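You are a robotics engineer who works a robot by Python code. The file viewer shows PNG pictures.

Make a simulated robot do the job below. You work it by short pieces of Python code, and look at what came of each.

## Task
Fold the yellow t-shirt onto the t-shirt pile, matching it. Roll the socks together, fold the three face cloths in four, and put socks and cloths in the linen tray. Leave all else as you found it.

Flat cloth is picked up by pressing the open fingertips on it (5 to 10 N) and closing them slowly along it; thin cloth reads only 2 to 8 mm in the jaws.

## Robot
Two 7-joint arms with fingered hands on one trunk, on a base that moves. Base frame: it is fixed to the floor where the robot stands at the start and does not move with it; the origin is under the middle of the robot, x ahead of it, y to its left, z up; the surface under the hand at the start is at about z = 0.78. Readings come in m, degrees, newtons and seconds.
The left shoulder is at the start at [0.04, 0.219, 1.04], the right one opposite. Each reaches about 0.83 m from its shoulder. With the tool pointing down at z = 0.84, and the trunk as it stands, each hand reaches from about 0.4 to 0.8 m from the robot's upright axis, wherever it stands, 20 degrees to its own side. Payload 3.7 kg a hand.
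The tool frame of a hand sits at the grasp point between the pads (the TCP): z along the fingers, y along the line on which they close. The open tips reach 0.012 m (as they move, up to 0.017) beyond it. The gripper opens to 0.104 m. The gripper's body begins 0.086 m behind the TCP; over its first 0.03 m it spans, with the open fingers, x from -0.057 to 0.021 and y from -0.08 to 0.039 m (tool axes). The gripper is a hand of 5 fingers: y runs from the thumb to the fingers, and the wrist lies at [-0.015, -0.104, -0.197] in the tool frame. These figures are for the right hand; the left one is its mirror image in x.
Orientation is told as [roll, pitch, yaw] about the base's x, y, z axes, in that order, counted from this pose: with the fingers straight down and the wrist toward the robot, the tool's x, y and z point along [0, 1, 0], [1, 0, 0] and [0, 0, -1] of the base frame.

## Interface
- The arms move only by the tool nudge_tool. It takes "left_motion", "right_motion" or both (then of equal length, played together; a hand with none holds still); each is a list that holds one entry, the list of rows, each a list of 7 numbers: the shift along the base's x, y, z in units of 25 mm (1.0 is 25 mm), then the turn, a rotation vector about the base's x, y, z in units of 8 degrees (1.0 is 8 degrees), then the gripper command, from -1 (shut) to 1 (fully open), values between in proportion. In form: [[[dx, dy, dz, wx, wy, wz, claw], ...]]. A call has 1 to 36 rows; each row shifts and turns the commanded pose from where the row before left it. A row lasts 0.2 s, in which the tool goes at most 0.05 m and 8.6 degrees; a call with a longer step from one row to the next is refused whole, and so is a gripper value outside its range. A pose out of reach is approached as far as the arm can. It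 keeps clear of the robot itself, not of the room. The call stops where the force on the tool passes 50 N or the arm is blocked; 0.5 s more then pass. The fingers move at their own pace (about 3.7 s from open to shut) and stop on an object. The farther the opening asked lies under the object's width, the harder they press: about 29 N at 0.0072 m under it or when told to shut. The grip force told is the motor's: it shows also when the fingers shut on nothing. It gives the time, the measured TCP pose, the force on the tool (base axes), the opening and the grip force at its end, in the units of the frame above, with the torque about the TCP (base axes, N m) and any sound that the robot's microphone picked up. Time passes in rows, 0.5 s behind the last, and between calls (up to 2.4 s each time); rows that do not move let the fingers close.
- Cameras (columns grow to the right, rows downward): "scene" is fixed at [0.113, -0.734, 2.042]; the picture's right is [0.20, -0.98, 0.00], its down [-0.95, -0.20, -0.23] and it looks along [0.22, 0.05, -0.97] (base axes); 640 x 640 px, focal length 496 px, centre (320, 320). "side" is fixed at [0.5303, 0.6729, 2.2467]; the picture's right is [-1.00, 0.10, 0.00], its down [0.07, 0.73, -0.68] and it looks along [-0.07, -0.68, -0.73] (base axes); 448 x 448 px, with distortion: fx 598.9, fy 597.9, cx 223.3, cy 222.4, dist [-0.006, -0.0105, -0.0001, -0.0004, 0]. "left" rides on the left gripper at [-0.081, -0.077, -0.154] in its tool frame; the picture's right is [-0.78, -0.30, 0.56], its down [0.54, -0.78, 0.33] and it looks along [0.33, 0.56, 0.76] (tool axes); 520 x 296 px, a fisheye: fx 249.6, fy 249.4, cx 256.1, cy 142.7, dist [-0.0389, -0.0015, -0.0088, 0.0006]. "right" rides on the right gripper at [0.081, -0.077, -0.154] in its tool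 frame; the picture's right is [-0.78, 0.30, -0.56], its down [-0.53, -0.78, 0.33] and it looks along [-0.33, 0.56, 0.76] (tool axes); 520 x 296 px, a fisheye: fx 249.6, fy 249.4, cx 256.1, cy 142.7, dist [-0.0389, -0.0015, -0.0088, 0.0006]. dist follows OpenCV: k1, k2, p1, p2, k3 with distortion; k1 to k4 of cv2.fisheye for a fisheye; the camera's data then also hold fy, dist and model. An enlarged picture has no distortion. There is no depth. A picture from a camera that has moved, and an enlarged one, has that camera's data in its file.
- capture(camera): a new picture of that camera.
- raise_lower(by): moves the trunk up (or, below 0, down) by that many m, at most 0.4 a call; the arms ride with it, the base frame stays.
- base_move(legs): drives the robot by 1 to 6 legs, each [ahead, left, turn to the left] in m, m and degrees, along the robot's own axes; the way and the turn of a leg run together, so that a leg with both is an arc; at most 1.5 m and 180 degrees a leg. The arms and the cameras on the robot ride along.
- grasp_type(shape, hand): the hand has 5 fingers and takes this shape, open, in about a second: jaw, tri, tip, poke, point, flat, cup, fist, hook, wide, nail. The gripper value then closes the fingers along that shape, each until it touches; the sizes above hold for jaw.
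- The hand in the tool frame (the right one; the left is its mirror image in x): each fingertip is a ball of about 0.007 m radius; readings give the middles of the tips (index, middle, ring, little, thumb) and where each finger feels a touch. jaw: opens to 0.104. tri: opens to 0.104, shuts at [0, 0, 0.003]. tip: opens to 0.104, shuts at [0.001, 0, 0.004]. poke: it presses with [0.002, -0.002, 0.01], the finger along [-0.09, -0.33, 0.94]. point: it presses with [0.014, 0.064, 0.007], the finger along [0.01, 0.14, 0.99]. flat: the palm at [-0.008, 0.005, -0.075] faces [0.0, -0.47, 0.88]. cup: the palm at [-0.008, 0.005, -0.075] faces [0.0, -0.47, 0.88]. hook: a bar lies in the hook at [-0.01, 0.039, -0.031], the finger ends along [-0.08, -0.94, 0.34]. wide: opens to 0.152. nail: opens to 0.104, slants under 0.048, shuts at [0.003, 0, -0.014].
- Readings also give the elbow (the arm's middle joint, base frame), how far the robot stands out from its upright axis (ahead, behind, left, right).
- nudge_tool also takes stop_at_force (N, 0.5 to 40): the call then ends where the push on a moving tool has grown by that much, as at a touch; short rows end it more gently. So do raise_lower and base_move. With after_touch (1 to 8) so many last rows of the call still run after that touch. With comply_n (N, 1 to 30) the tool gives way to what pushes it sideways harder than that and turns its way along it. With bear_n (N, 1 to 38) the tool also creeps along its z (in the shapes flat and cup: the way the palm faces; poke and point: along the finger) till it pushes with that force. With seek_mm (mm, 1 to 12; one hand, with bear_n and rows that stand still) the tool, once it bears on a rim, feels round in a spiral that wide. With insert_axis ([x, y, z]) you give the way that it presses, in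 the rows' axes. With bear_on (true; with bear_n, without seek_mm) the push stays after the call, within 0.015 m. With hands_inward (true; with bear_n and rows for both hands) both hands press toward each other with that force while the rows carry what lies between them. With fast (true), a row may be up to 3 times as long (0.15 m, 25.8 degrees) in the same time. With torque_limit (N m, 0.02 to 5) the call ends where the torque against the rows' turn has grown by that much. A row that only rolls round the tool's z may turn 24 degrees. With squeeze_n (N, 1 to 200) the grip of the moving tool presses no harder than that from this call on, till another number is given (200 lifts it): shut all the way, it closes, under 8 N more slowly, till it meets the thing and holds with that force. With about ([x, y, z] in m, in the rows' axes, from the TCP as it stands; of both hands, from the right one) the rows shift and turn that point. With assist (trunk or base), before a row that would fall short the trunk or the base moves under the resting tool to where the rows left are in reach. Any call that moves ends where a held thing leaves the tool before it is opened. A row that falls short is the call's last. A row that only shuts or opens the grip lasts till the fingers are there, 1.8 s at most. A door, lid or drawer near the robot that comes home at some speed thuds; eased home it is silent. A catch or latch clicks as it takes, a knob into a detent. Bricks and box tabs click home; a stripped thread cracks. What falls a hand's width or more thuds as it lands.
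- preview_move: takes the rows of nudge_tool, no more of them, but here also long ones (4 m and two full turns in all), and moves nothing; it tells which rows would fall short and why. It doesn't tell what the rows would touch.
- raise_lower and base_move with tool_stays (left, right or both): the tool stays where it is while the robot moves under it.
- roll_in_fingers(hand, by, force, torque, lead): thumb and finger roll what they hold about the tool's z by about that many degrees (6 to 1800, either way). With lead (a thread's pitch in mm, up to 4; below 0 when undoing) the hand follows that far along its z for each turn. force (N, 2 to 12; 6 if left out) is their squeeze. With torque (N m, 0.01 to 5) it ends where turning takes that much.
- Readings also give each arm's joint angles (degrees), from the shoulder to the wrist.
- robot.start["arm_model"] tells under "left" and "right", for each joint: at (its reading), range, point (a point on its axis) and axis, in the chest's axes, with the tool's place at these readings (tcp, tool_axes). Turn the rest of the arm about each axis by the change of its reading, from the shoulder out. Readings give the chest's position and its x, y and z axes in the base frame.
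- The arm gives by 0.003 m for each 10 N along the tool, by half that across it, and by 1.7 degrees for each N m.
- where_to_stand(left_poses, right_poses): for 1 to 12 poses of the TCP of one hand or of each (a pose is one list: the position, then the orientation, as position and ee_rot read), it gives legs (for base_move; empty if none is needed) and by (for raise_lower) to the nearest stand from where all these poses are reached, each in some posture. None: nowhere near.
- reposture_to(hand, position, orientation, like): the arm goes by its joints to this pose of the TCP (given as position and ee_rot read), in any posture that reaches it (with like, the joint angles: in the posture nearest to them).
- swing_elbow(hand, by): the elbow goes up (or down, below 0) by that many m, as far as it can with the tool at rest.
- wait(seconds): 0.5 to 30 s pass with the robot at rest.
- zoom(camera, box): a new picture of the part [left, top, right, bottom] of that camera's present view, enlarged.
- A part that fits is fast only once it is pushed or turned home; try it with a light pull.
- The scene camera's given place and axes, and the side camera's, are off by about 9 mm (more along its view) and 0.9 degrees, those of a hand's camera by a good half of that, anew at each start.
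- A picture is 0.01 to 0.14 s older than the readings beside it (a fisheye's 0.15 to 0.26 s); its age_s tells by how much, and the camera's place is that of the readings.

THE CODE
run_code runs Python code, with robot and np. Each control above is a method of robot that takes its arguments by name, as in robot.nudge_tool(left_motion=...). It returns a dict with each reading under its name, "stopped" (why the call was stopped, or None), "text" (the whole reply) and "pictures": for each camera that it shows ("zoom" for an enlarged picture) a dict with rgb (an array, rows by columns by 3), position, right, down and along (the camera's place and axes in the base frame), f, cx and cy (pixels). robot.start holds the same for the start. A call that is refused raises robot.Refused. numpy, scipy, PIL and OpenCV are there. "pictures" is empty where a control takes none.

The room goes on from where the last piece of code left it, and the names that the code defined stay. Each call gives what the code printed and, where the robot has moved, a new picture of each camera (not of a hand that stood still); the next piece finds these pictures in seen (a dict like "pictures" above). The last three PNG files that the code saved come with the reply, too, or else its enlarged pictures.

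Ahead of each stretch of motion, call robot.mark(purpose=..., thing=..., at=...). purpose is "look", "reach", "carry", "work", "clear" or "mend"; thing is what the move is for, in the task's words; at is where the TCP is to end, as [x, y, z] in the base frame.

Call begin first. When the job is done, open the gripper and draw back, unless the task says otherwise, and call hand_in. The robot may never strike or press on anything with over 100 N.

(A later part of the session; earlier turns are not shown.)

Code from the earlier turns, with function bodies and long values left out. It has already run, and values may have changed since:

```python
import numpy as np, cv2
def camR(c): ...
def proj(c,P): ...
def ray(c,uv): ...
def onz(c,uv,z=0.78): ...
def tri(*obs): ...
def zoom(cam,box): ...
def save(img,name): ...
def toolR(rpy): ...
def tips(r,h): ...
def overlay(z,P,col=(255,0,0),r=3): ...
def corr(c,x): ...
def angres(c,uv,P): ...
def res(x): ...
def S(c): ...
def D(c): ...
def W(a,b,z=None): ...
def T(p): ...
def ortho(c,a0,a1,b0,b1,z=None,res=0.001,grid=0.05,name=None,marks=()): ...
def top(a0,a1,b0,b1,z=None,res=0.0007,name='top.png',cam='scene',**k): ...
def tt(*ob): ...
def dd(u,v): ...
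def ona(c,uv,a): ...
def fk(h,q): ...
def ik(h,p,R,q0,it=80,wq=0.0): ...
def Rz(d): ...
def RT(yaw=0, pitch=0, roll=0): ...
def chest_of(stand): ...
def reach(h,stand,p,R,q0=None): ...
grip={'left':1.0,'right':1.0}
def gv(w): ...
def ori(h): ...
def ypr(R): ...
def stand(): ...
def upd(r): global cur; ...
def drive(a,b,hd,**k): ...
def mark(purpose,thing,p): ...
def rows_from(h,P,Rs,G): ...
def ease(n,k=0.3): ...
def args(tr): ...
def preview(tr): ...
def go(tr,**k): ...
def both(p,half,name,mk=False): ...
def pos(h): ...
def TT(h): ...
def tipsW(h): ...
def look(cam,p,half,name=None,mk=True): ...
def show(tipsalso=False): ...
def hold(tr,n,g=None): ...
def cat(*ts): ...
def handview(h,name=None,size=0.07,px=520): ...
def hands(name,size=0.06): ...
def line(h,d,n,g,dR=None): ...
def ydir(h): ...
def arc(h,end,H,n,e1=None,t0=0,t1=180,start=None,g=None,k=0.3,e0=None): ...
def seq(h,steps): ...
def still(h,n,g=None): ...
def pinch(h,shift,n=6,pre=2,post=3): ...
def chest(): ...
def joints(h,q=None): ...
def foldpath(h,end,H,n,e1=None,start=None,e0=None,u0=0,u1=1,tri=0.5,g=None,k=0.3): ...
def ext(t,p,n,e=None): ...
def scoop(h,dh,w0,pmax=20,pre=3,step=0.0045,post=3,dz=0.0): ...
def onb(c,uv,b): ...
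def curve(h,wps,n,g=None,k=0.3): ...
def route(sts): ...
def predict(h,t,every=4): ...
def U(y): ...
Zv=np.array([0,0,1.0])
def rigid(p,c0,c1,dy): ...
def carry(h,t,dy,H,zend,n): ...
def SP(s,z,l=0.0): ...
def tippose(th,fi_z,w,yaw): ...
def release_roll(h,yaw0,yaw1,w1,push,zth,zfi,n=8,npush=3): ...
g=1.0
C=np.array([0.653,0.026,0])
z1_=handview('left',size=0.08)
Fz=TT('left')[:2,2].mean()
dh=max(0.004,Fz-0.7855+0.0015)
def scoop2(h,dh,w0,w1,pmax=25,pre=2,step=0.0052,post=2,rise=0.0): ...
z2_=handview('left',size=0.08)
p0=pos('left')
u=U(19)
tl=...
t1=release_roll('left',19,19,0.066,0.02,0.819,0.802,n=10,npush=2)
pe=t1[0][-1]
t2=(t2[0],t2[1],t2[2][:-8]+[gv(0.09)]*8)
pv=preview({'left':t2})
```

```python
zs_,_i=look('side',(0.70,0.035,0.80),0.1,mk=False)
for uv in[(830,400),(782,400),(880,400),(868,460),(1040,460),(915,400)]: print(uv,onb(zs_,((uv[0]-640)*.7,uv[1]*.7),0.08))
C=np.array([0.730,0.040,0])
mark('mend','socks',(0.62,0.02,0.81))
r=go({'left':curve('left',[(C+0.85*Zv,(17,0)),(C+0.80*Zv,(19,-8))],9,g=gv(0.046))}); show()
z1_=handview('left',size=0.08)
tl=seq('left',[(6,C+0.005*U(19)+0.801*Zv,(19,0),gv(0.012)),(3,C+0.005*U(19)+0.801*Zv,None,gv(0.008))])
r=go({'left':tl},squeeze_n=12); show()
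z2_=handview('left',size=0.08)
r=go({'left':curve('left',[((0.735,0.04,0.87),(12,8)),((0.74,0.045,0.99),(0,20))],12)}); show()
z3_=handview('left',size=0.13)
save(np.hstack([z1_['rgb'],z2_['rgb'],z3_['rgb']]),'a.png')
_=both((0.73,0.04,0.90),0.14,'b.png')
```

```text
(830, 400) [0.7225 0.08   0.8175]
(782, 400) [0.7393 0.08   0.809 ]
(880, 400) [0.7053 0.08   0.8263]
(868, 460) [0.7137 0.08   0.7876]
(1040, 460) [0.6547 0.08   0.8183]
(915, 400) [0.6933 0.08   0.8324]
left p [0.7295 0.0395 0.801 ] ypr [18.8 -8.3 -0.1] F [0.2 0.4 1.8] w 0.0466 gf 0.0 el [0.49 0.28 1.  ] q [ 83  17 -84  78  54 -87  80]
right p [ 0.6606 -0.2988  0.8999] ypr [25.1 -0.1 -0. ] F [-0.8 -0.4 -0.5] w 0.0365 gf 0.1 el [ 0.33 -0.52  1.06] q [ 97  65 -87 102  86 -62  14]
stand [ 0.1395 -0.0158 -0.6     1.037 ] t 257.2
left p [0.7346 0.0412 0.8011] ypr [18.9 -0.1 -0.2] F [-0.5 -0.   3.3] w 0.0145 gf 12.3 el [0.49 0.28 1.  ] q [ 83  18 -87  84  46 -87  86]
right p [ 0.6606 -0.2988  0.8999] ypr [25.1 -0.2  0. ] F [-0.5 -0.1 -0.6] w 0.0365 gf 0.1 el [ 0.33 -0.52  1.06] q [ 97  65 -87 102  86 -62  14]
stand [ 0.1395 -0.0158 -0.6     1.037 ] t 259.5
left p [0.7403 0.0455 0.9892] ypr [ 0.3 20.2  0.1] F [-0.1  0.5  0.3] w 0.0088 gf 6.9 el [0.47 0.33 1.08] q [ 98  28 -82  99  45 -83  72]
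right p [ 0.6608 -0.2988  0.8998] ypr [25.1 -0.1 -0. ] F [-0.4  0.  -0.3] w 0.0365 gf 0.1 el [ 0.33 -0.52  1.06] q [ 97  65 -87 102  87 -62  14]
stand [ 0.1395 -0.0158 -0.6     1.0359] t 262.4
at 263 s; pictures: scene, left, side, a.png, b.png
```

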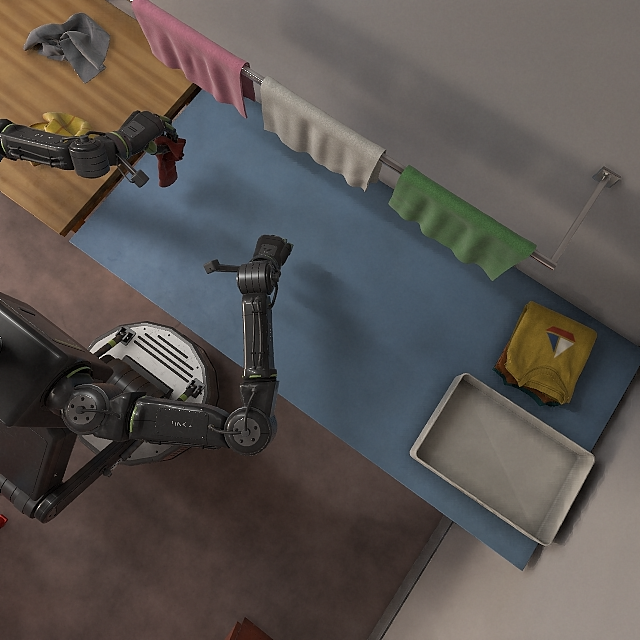

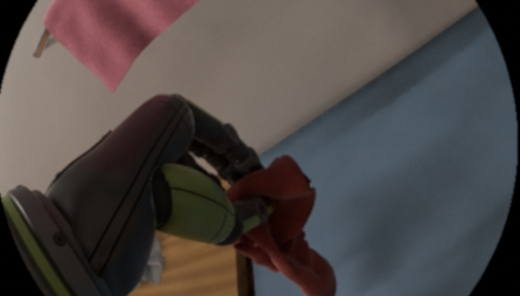

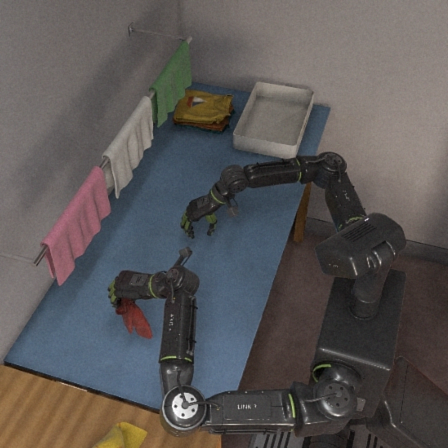

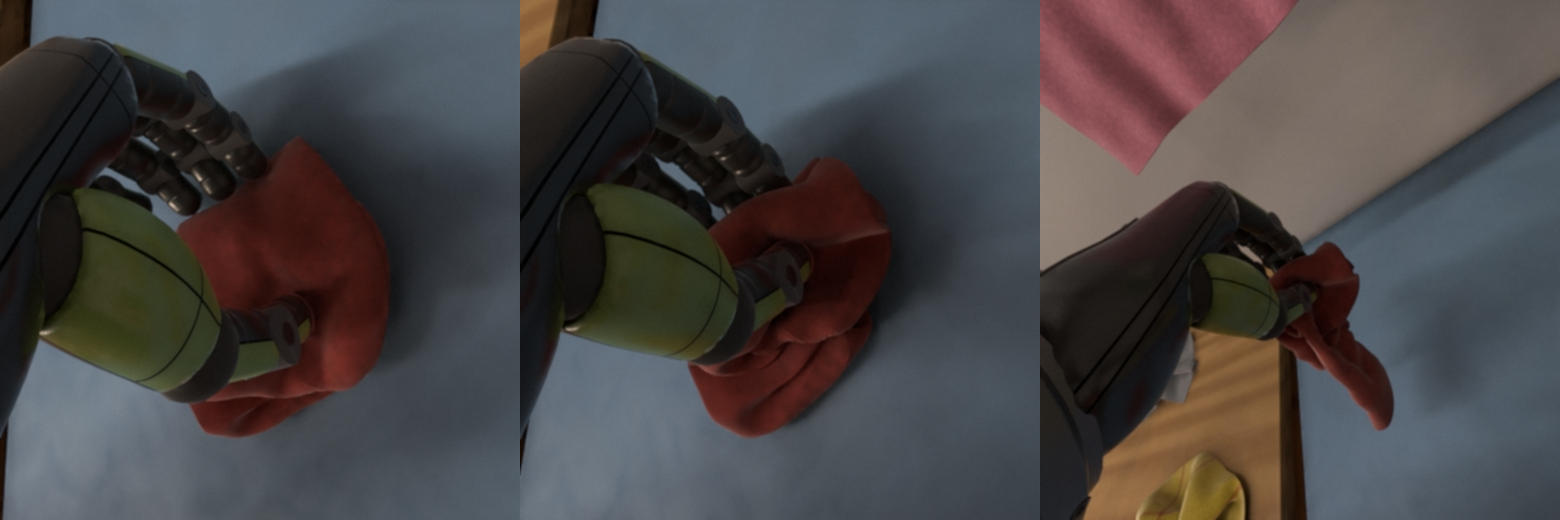

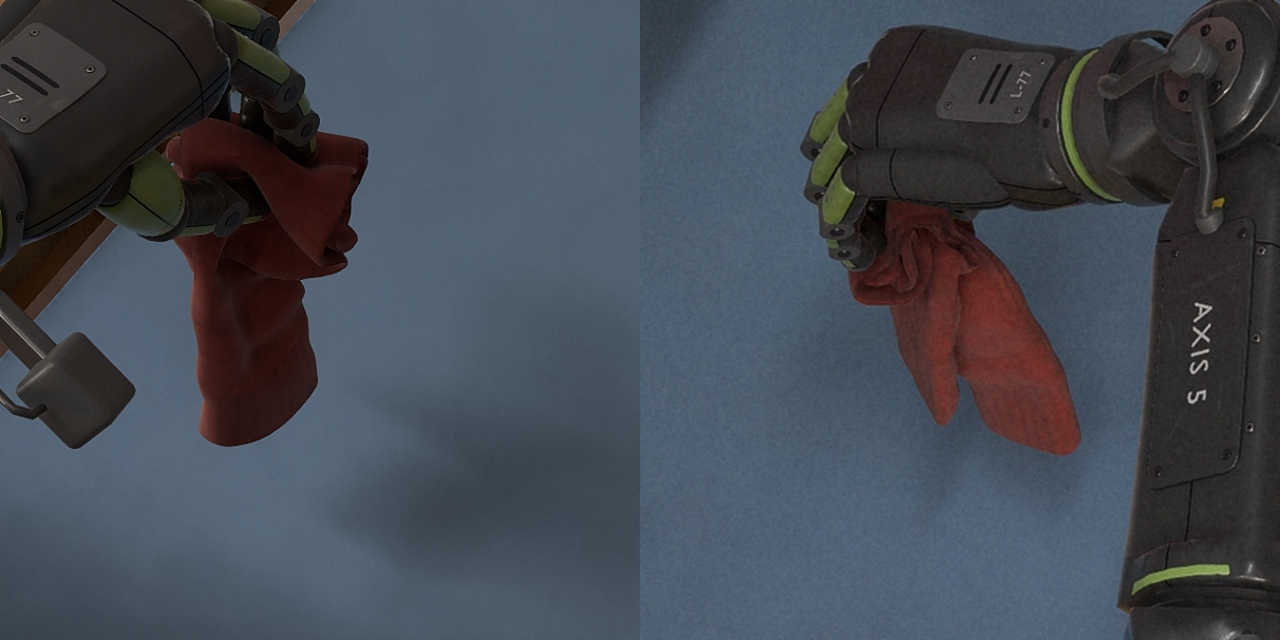

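```python
sa_,sb_=both((0.73,0.04,0.90),0.14,'b.png')
print('outer cuff',tt((sa_,(203,438)),(sb_,(430*.7,452*.7))),tt((sa_,(316,385)),(sb_,(335*.7,422*.7))))
zr_=robot.capture(camera='right')['pictures']['right']; save(cv2.resize(zr_['rgb'],None,fx=2,fy=2),'a.png')
```

```text
outer cuff (array([0.6723, 0.0668, 0.8656]), [0.0014, 0.0014]) (array([0.7232, 0.0553, 0.8467]), [0.0018, 0.0018])
at 263 s; pictures: b.png, a.png
```

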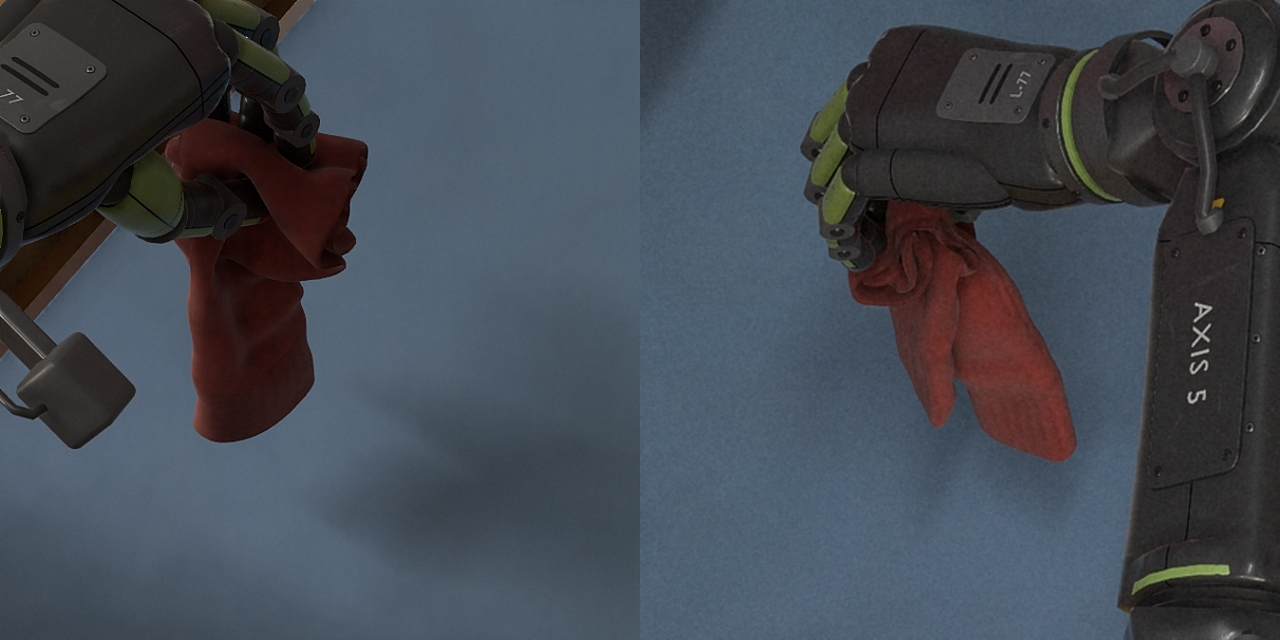

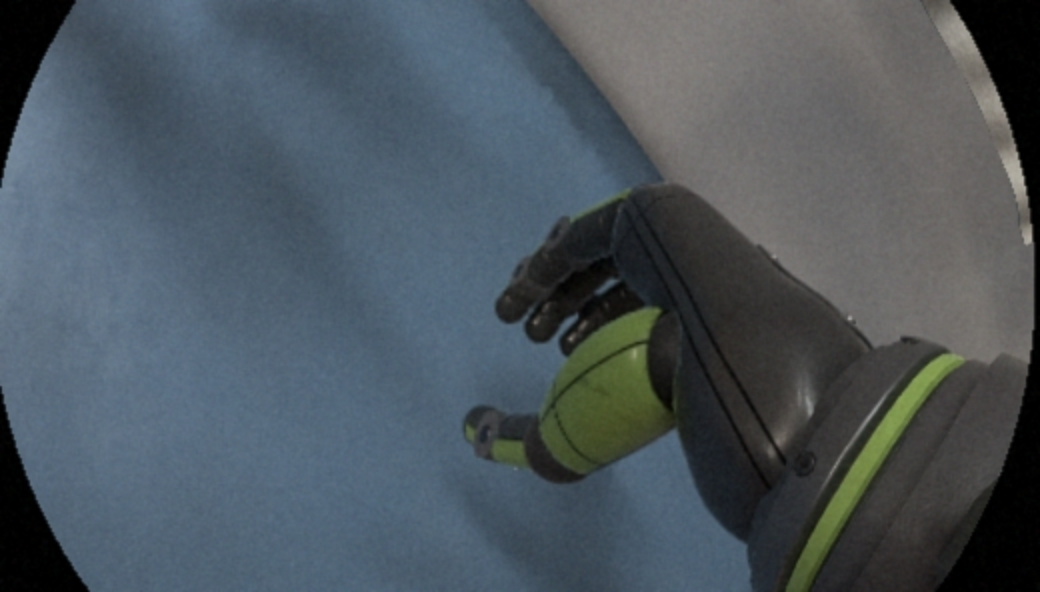

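```python
u=U(22); e=np.array([0.60,0.0,0])
tl=curve('left',[(e+0.175*u+0.94*Zv,(-38,26)),(e+0.14*u+0.90*Zv,(-38,26)),(e+0.06*u+0.84*Zv,(-35,20)),(e+0.81*Zv,(-30,10))],22,k=0.2)
pv=preview({'left':tl})
if 'every row is in reach' in pv['text']:
    r=go({'left':tl}); show()
z3_=handview('left',size=0.11,name='a.png')
_=both((0.66,0.02,0.80),0.12,'b.png')
_=top(0.52,0.82,-0.1,0.2,res=0.0004,z=0.79,name='c.png',marks=list(TT('left')))
```

```text
every row is in reach
left fingertips at the last pose, as now bent (base frame): [[0.551, -0.253, 0.807], [0.564, -0.242, 0.807], [0.574, -0.227, 0.809], [0.585, -0.218, 0.822], [0.54, -0.23, 0.804]]
left p [0.5998 0.0001 0.8095] ypr [-30.1   9.8   0.1] F [0.1 0.  1.2] w 0.0046 gf 0.9 el [0.44 0.37 0.97] q [ 74  36 -83 122  38 -69  62]
right p [ 0.6609 -0.2989  0.8999] ypr [25.1 -0.1 -0. ] F [-0.7 -0.2 -0.2] w 0.0365 gf 0.1 el [ 0.33 -0.52  1.06] q [ 97  65 -87 102  87 -62  13]
stand [ 0.1395 -0.0158 -0.6     1.0364] t 268.1
at 268 s; pictures: scene, left, side, a.png, b.png, c.png
```

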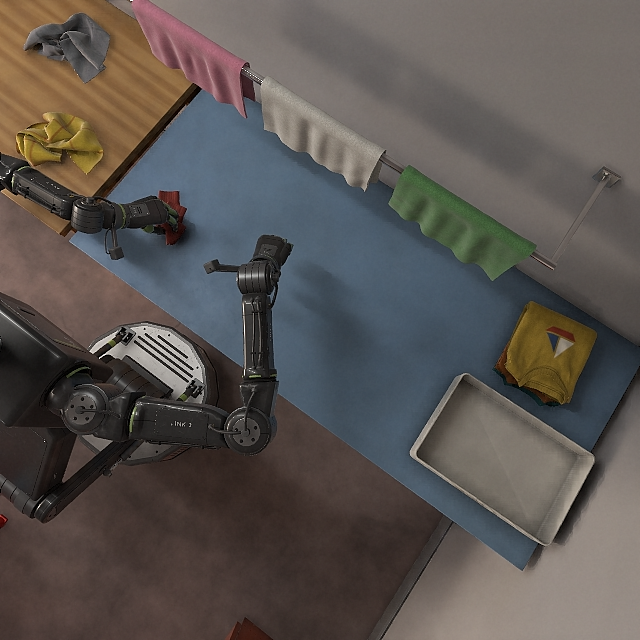

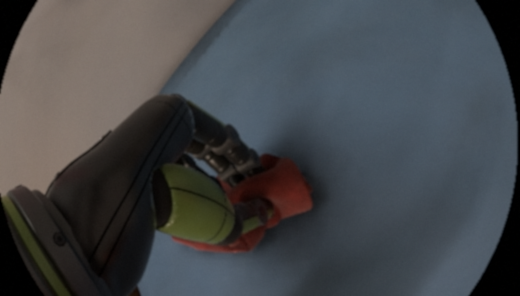

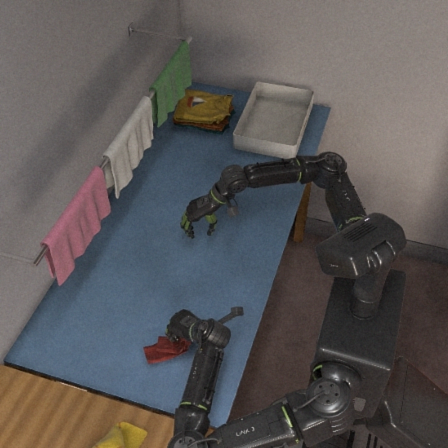

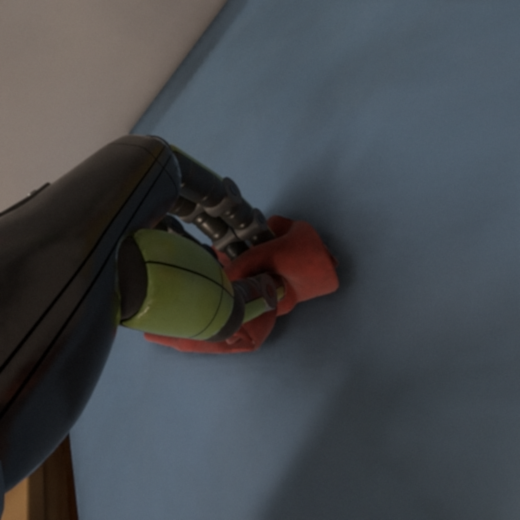

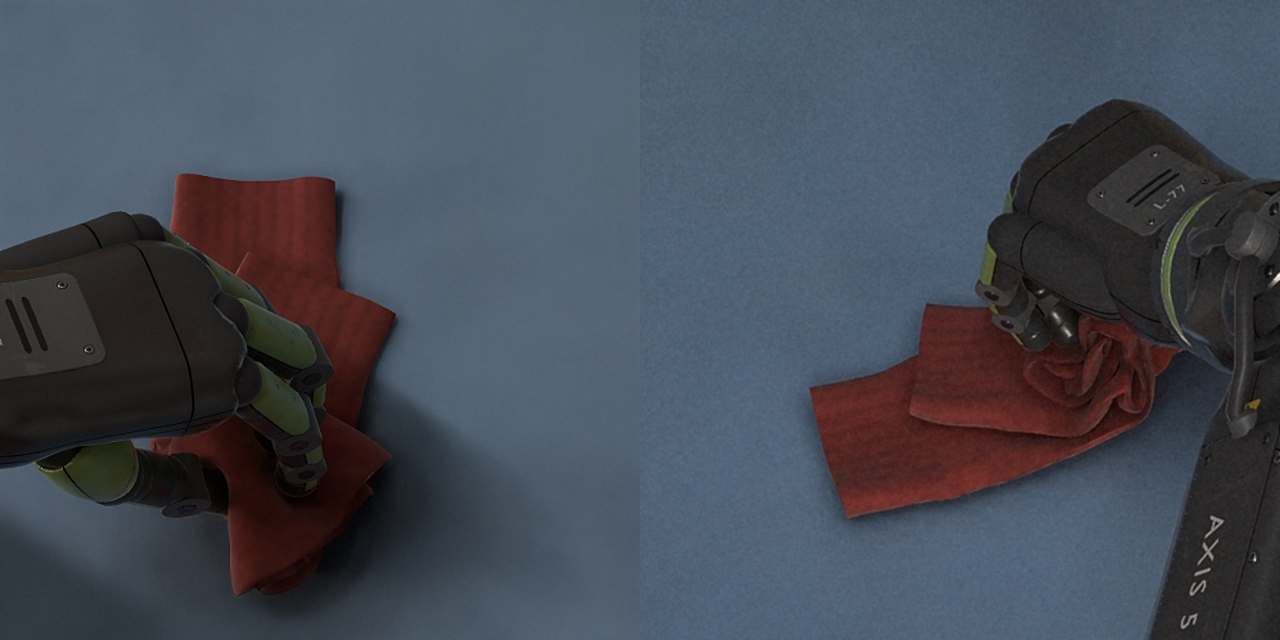

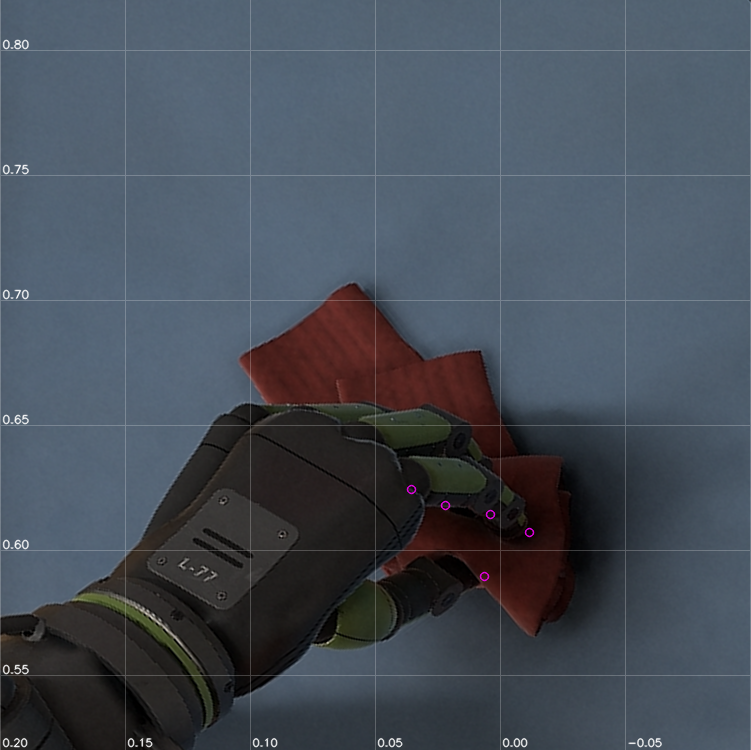

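```python
p0=pos('left')
tl=seq('left',[(6,p0+0.002*Zv,(-28,4),gv(0.05)),(3,p0+0.035*Zv,(-20,4),gv(0.075)),(5,(0.595,0.02,0.87),(5,6),gv(0.075))])
r=go({'left':tl}); show()
z3_=handview('left',size=0.11,name='a.png')
_=both((0.64,0.02,0.80),0.11,'b.png')
_=top(0.5,0.78,-0.1,0.2,res=0.0004,z=0.80,name='c.png')
```

```text
left p [0.5955 0.0205 0.8699] ypr [ 5.2  6.  -0.1] F [-0.3  0.3  0.2] w 0.0728 gf 0.1 el [0.48 0.31 1.01] q [  84   24  -80  121   45 -104   93]
right p [ 0.6608 -0.2988  0.8998] ypr [25.1 -0.2  0. ] F [-0.9 -0.3 -0.6] w 0.0365 gf 0.1 el [ 0.33 -0.52  1.06] q [ 97  65 -87 102  86 -62  14]
stand [ 0.1395 -0.0158 -0.6     1.0376] t 271.8
at 272 s; pictures: scene, left, side, a.png, b.png, c.png
```

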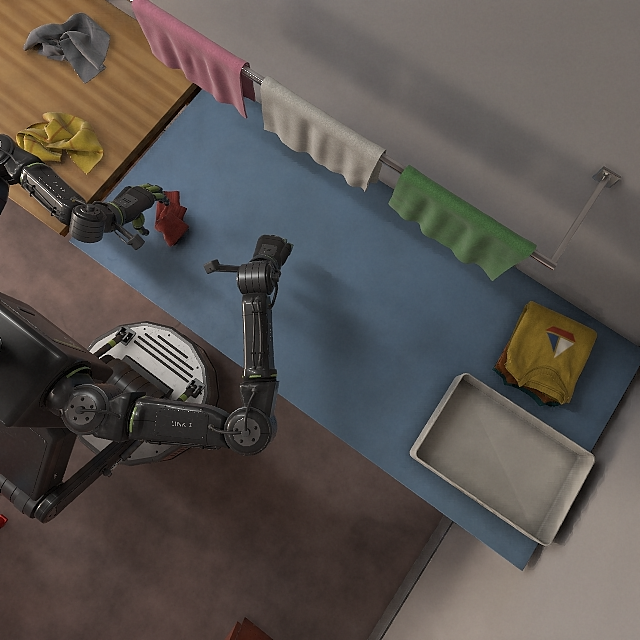

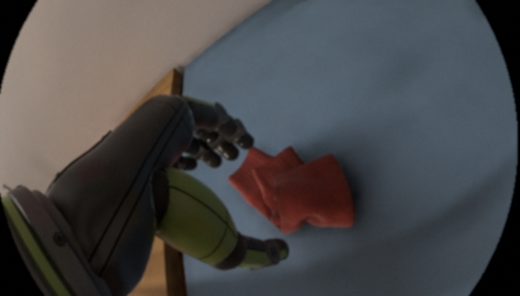

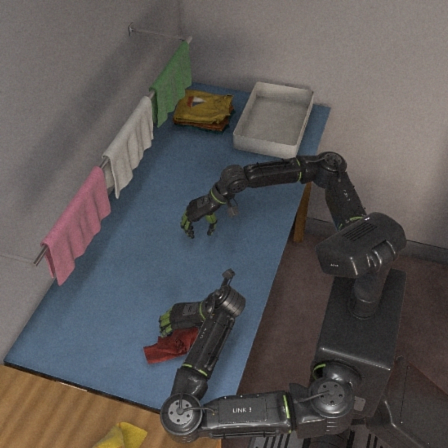

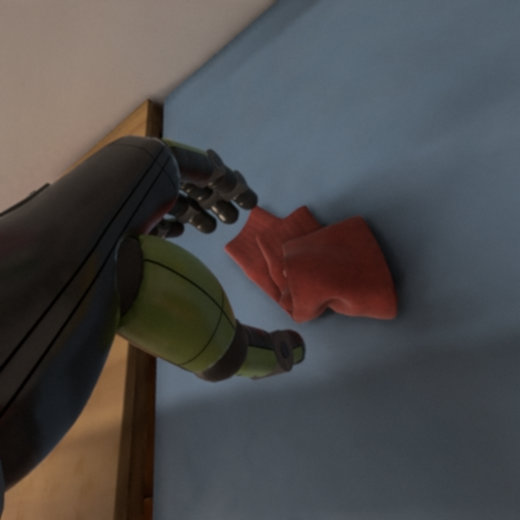

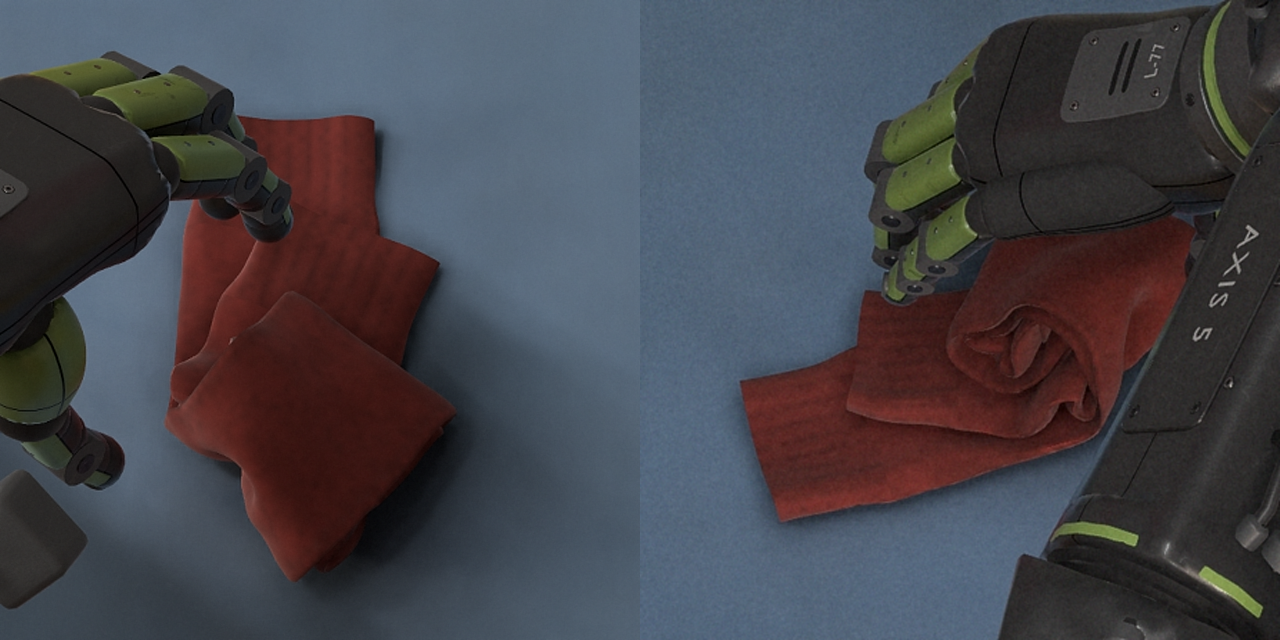

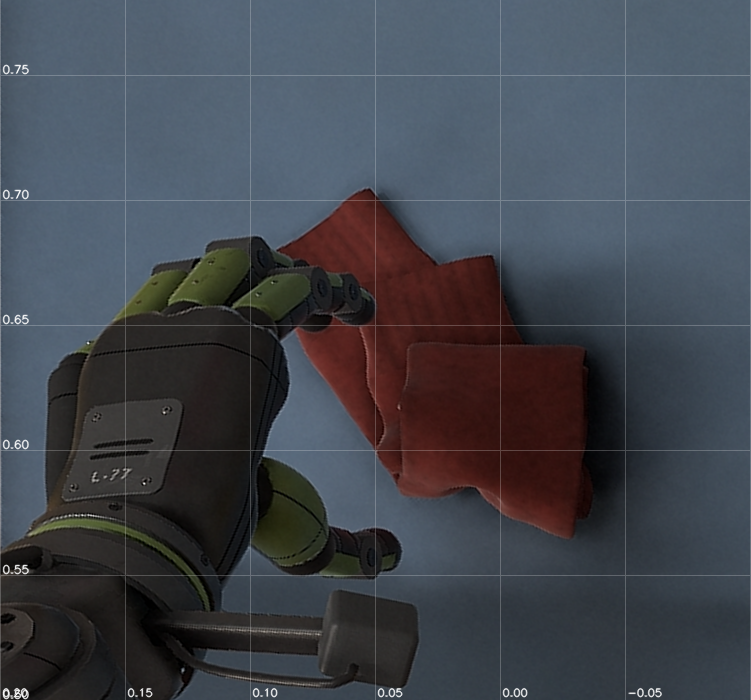

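```python
def two_tip(th,fi,yaw):
    """pose and opening from (along, z) of thumb and fingers; th, fi are table points"""
    th=np.array(th,float); fi=np.array(fi,float); d=np.linalg.norm(fi-th); pt=np.degrees(np.arcsin((fi[2]-th[2])/d)); R=RT(yaw,pt)
    return (th+fi)/2-R@np.array([0,0,0.0035]),(yaw,pt),d-0.014
def squeeze_path(th0,fi0,th1,fi1,yaw,n,post=2):
    P=[];Rs=[];G=[]
    for s in list(np.arange(1,n+1)/n)+[1]*post:
        p,e,w=two_tip(th0+(th1-th0)*s,fi0+(fi1-fi0)*s,yaw); P.append(p); Rs.append(RT(*e)); G.append(gv(w))
    return np.array(P),Rs,G
C=np.array([0.606,-0.002,0]); y0=-2; u=U(y0)
th0=C-0.044*u+0.7885*Zv; fi0=C+0.033*u+0.822*Zv; th1=C-0.008*u+0.789*Zv; fi1=C+0.018*u+0.808*Zv
p,e,w=two_tip(th0,fi0,y0); print(p,e,w,two_tip(th1,fi1,y0))
mark('work','socks',(0.66,0.04,0.82))
tl=curve('left',[(p+0.035*Zv,(y0,20)),(p,e)],8,g=gv(w))
t2=squeeze_path(th0,fi0,th1,fi1,y0,10)
pv=preview({'left':cat(tl,t2)})
r=go({'left':cat(tl,t2)},squeeze_n=12); show()
z1_=handview('left',size=0.08)
_=both((0.62,0.01,0.80),0.1,'c.png')
p0=pos('left'); end=(p0+0.042*U(36))*[1,1,0]+0.816*Zv
tl=foldpath('left',end,0.008,17,(26,-55),tri=0.0)
pv=preview({'left':tl})
if 'every row is in reach' in pv['text']:
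    r=go({'left':tl}); show(); print(TT('left'))
z2_=handview('left',size=0.08)
save(np.hstack([z1_['rgb'],z2_['rgb']]),'a.png')
_=both((0.65,0.03,0.80),0.1,'b.png')
```

```text
[ 0.5991 -0.0018  0.8085] (-2, np.float64(23.512168662285532)) 0.06997172143049116 (array([ 0.6089, -0.0021,  0.8013]), (-2, np.float64(36.158185439808356)), np.float64(0.01820248437620925))
every row is in reach
left fingertips at the last pose, as now bent (base frame): [[0.587, -0.267, 0.825], [0.594, -0.251, 0.824], [0.599, -0.236, 0.828], [0.599, -0.219, 0.84], [0.524, -0.23, 0.772]]
left p [ 0.6087 -0.0027  0.8012] ypr [-2.  36.1  0.2] F [0.6 0.8 1. ] w 0.0165 gf 3.9 el [0.48 0.3  0.96] q [  76   21 -106  124   -4 -102  104]
right p [ 0.6608 -0.2987  0.8998] ypr [25.1 -0.2  0. ] F [-0.6  0.2 -0.5] w 0.0365 gf 0.0 el [ 0.33 -0.52  1.06] q [ 97  65 -87 102  86 -62  14]
stand [ 0.1395 -0.0158 -0.6     1.0369] t 276.2
every row is in reach
left fingertips at the last pose, as now bent (base frame): [[0.602, -0.242, 0.801], [0.601, -0.225, 0.801], [0.6, -0.209, 0.806], [0.611, -0.192, 0.812], [0.587, -0.237, 0.825]]
left p [0.6428 0.0214 0.8156] ypr [ 25.5 -54.8  -0.8] F [-0.9 -0.8 -1.5] w 0.0108 gf 0.5 el [0.49 0.25 0.97] q [  76   13  -64   58   83 -107   70]
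right p [ 0.6609 -0.2989  0.8997] ypr [25.1 -0.2  0. ] F [-0.9 -0.  -0.4] w 0.0365 gf 0.1 el [ 0.33 -0.52  1.06] q [ 97  65 -87 102  86 -62  14]
stand [ 0.1395 -0.0158 -0.6     1.0367] t 280.1
[[0.65   0.0179 0.8019]
 [0.6408 0.0326 0.8031]
 [0.6338 0.0474 0.8083]
 [0.6379 0.0651 0.8146]
 [0.633  0.0167 0.8263]]
at 280 s; pictures: scene, left, side, c.png, a.png, b.png
```

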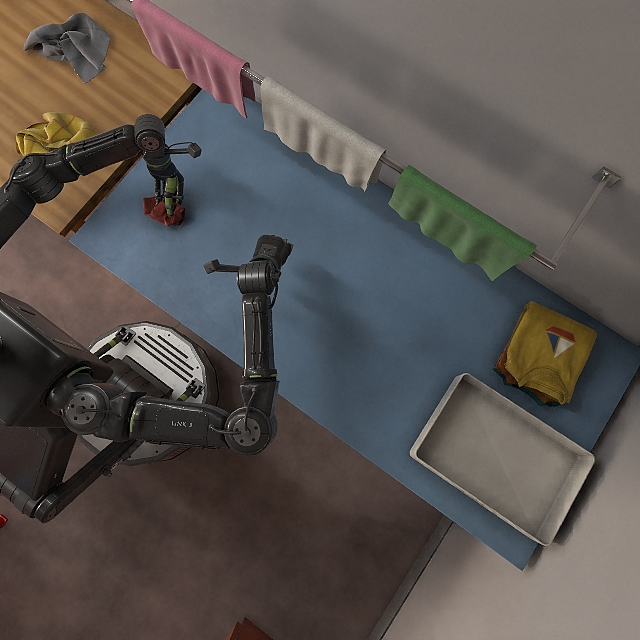

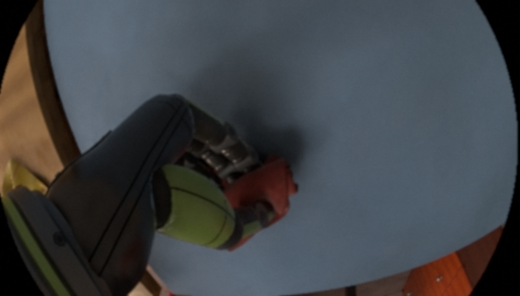

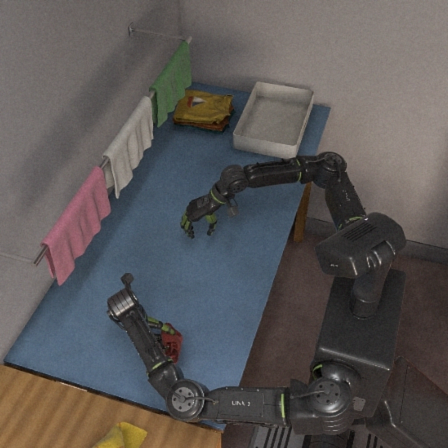

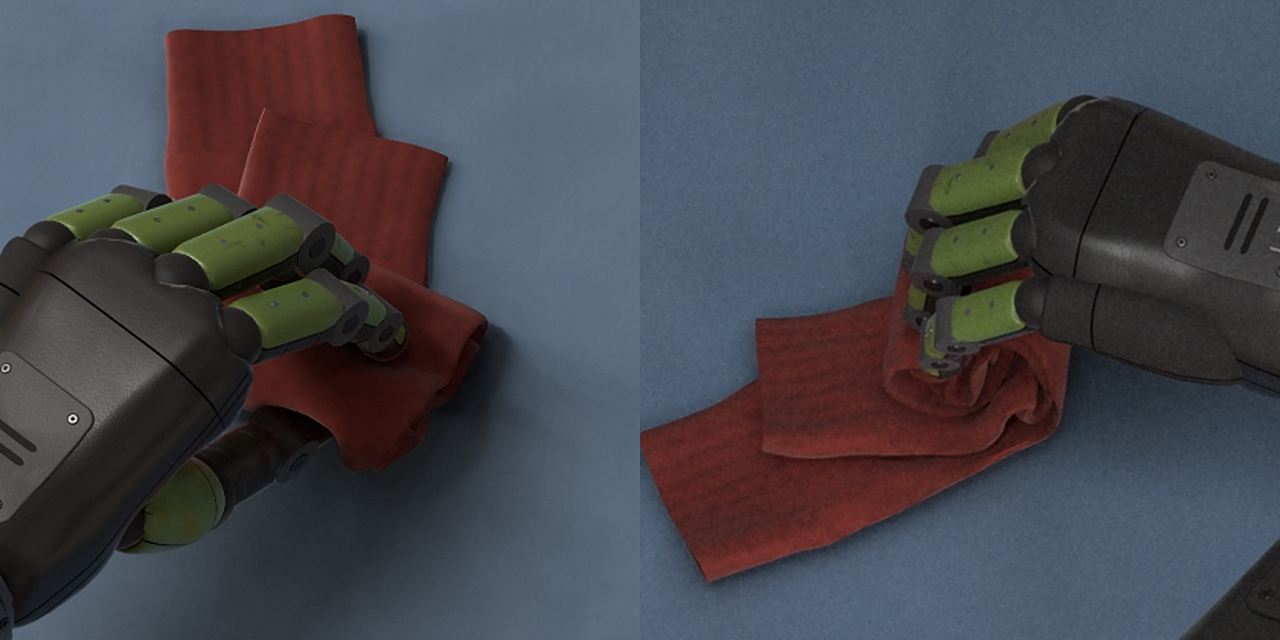

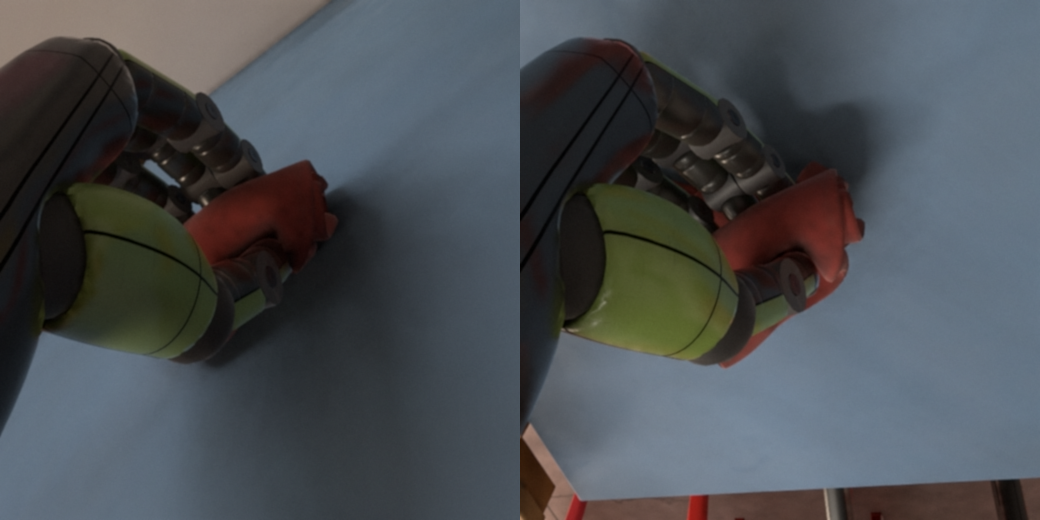

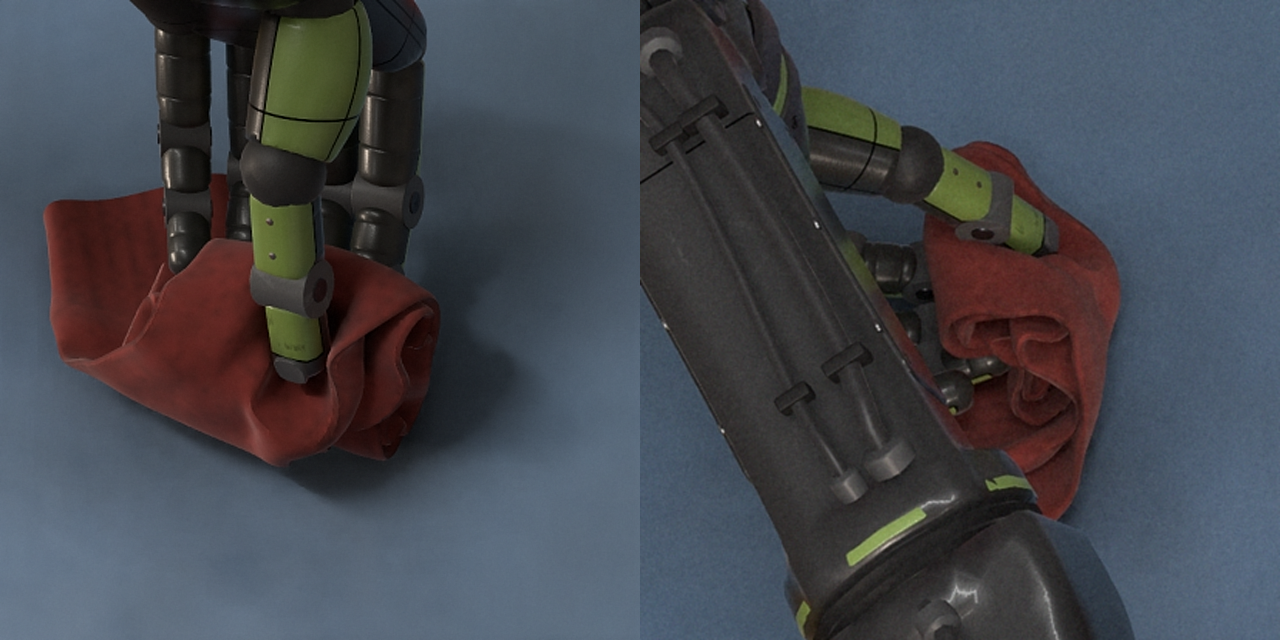

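```python
show(True)
c=both((0.65,0.04,0.80),0.11,'a.png',True)
hands('b.png')
import inspect
```

```text
left p [0.6428 0.0214 0.8156] ypr [ 25.5 -54.8  -0.8] F [-0.9 -0.8 -1.5] w 0.0108 gf 0.5 el [0.49 0.25 0.97] q [  76   13  -64   58   83 -107   70]
   tips [[-0.0062, 0.0141, 0.0039], [0.011, 0.012, 0.0046], [0.0274, 0.0078, 0.0013], [0.0414, 0.0091, -0.0118], [0.0, -0.015, 0.0027]]
right p [ 0.6609 -0.2989  0.8997] ypr [25.1 -0.2  0. ] F [-0.9 -0.  -0.4] w 0.0365 gf 0.1 el [ 0.33 -0.52  1.06] q [ 97  65 -87 102  86 -62  14]
   tips [[0.0061, 0.0254, 0.0046], [-0.0116, 0.0245, 0.0042], [-0.0274, 0.0254, 0.0002], [-0.0428, 0.0273, -0.0121], [0.0003, -0.0264, 0.0033]]
stand [ 0.1395 -0.0158 -0.6     1.0367] t 280.1
at 280 s; pictures: a.png, b.png
```

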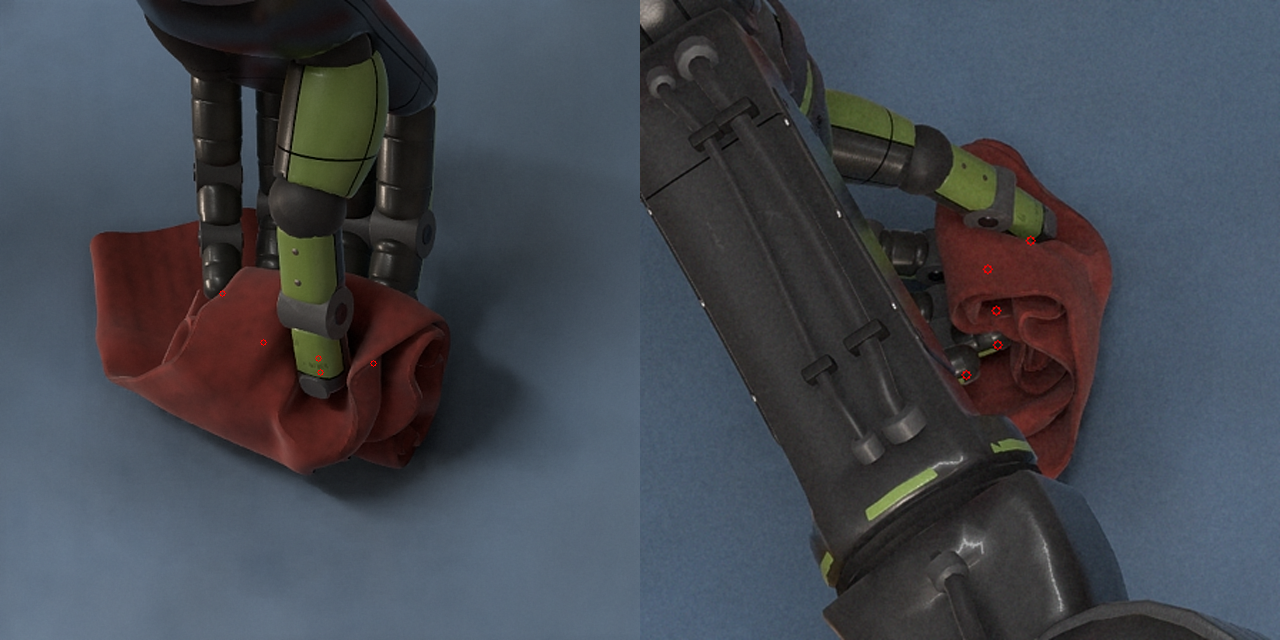

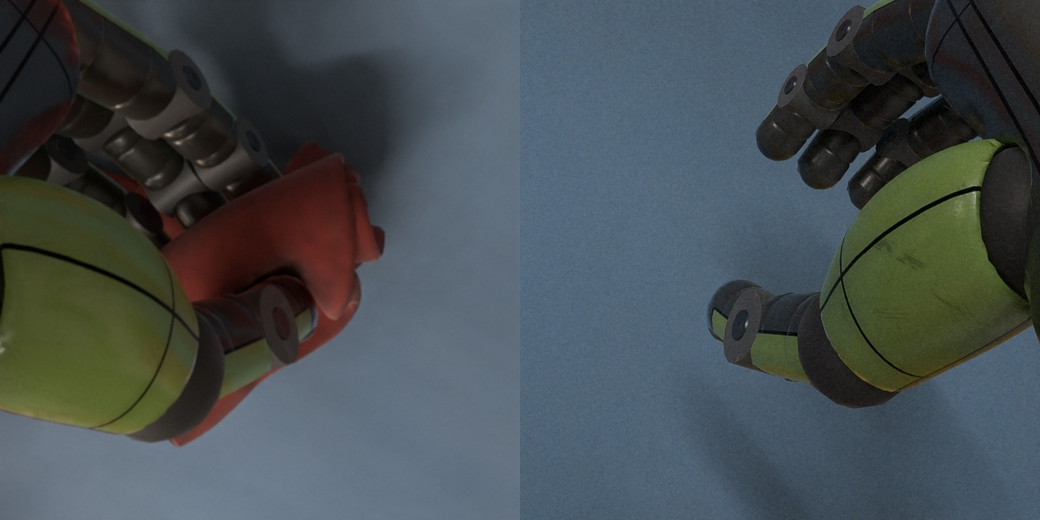

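```python
top(0.56,0.76,-0.07,0.15,z=0.79,name='a.png')
print(TT('left'))
```

```text
[[0.65   0.0179 0.8019]
 [0.6408 0.0326 0.8031]
 [0.6338 0.0474 0.8083]
 [0.6379 0.0651 0.8146]
 [0.633  0.0167 0.8263]]
at 280 s; pictures: a.png
```

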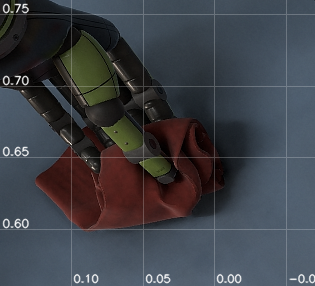

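```python
top(0.57,0.73,-0.04,0.15,z=0.79,res=0.00025,name='a.png')
top(0.57,0.73,-0.04,0.15,z=0.79,res=0.00025,name='b.png',cam='side')
```

```text
at 280 s; pictures: a.png, b.png
```

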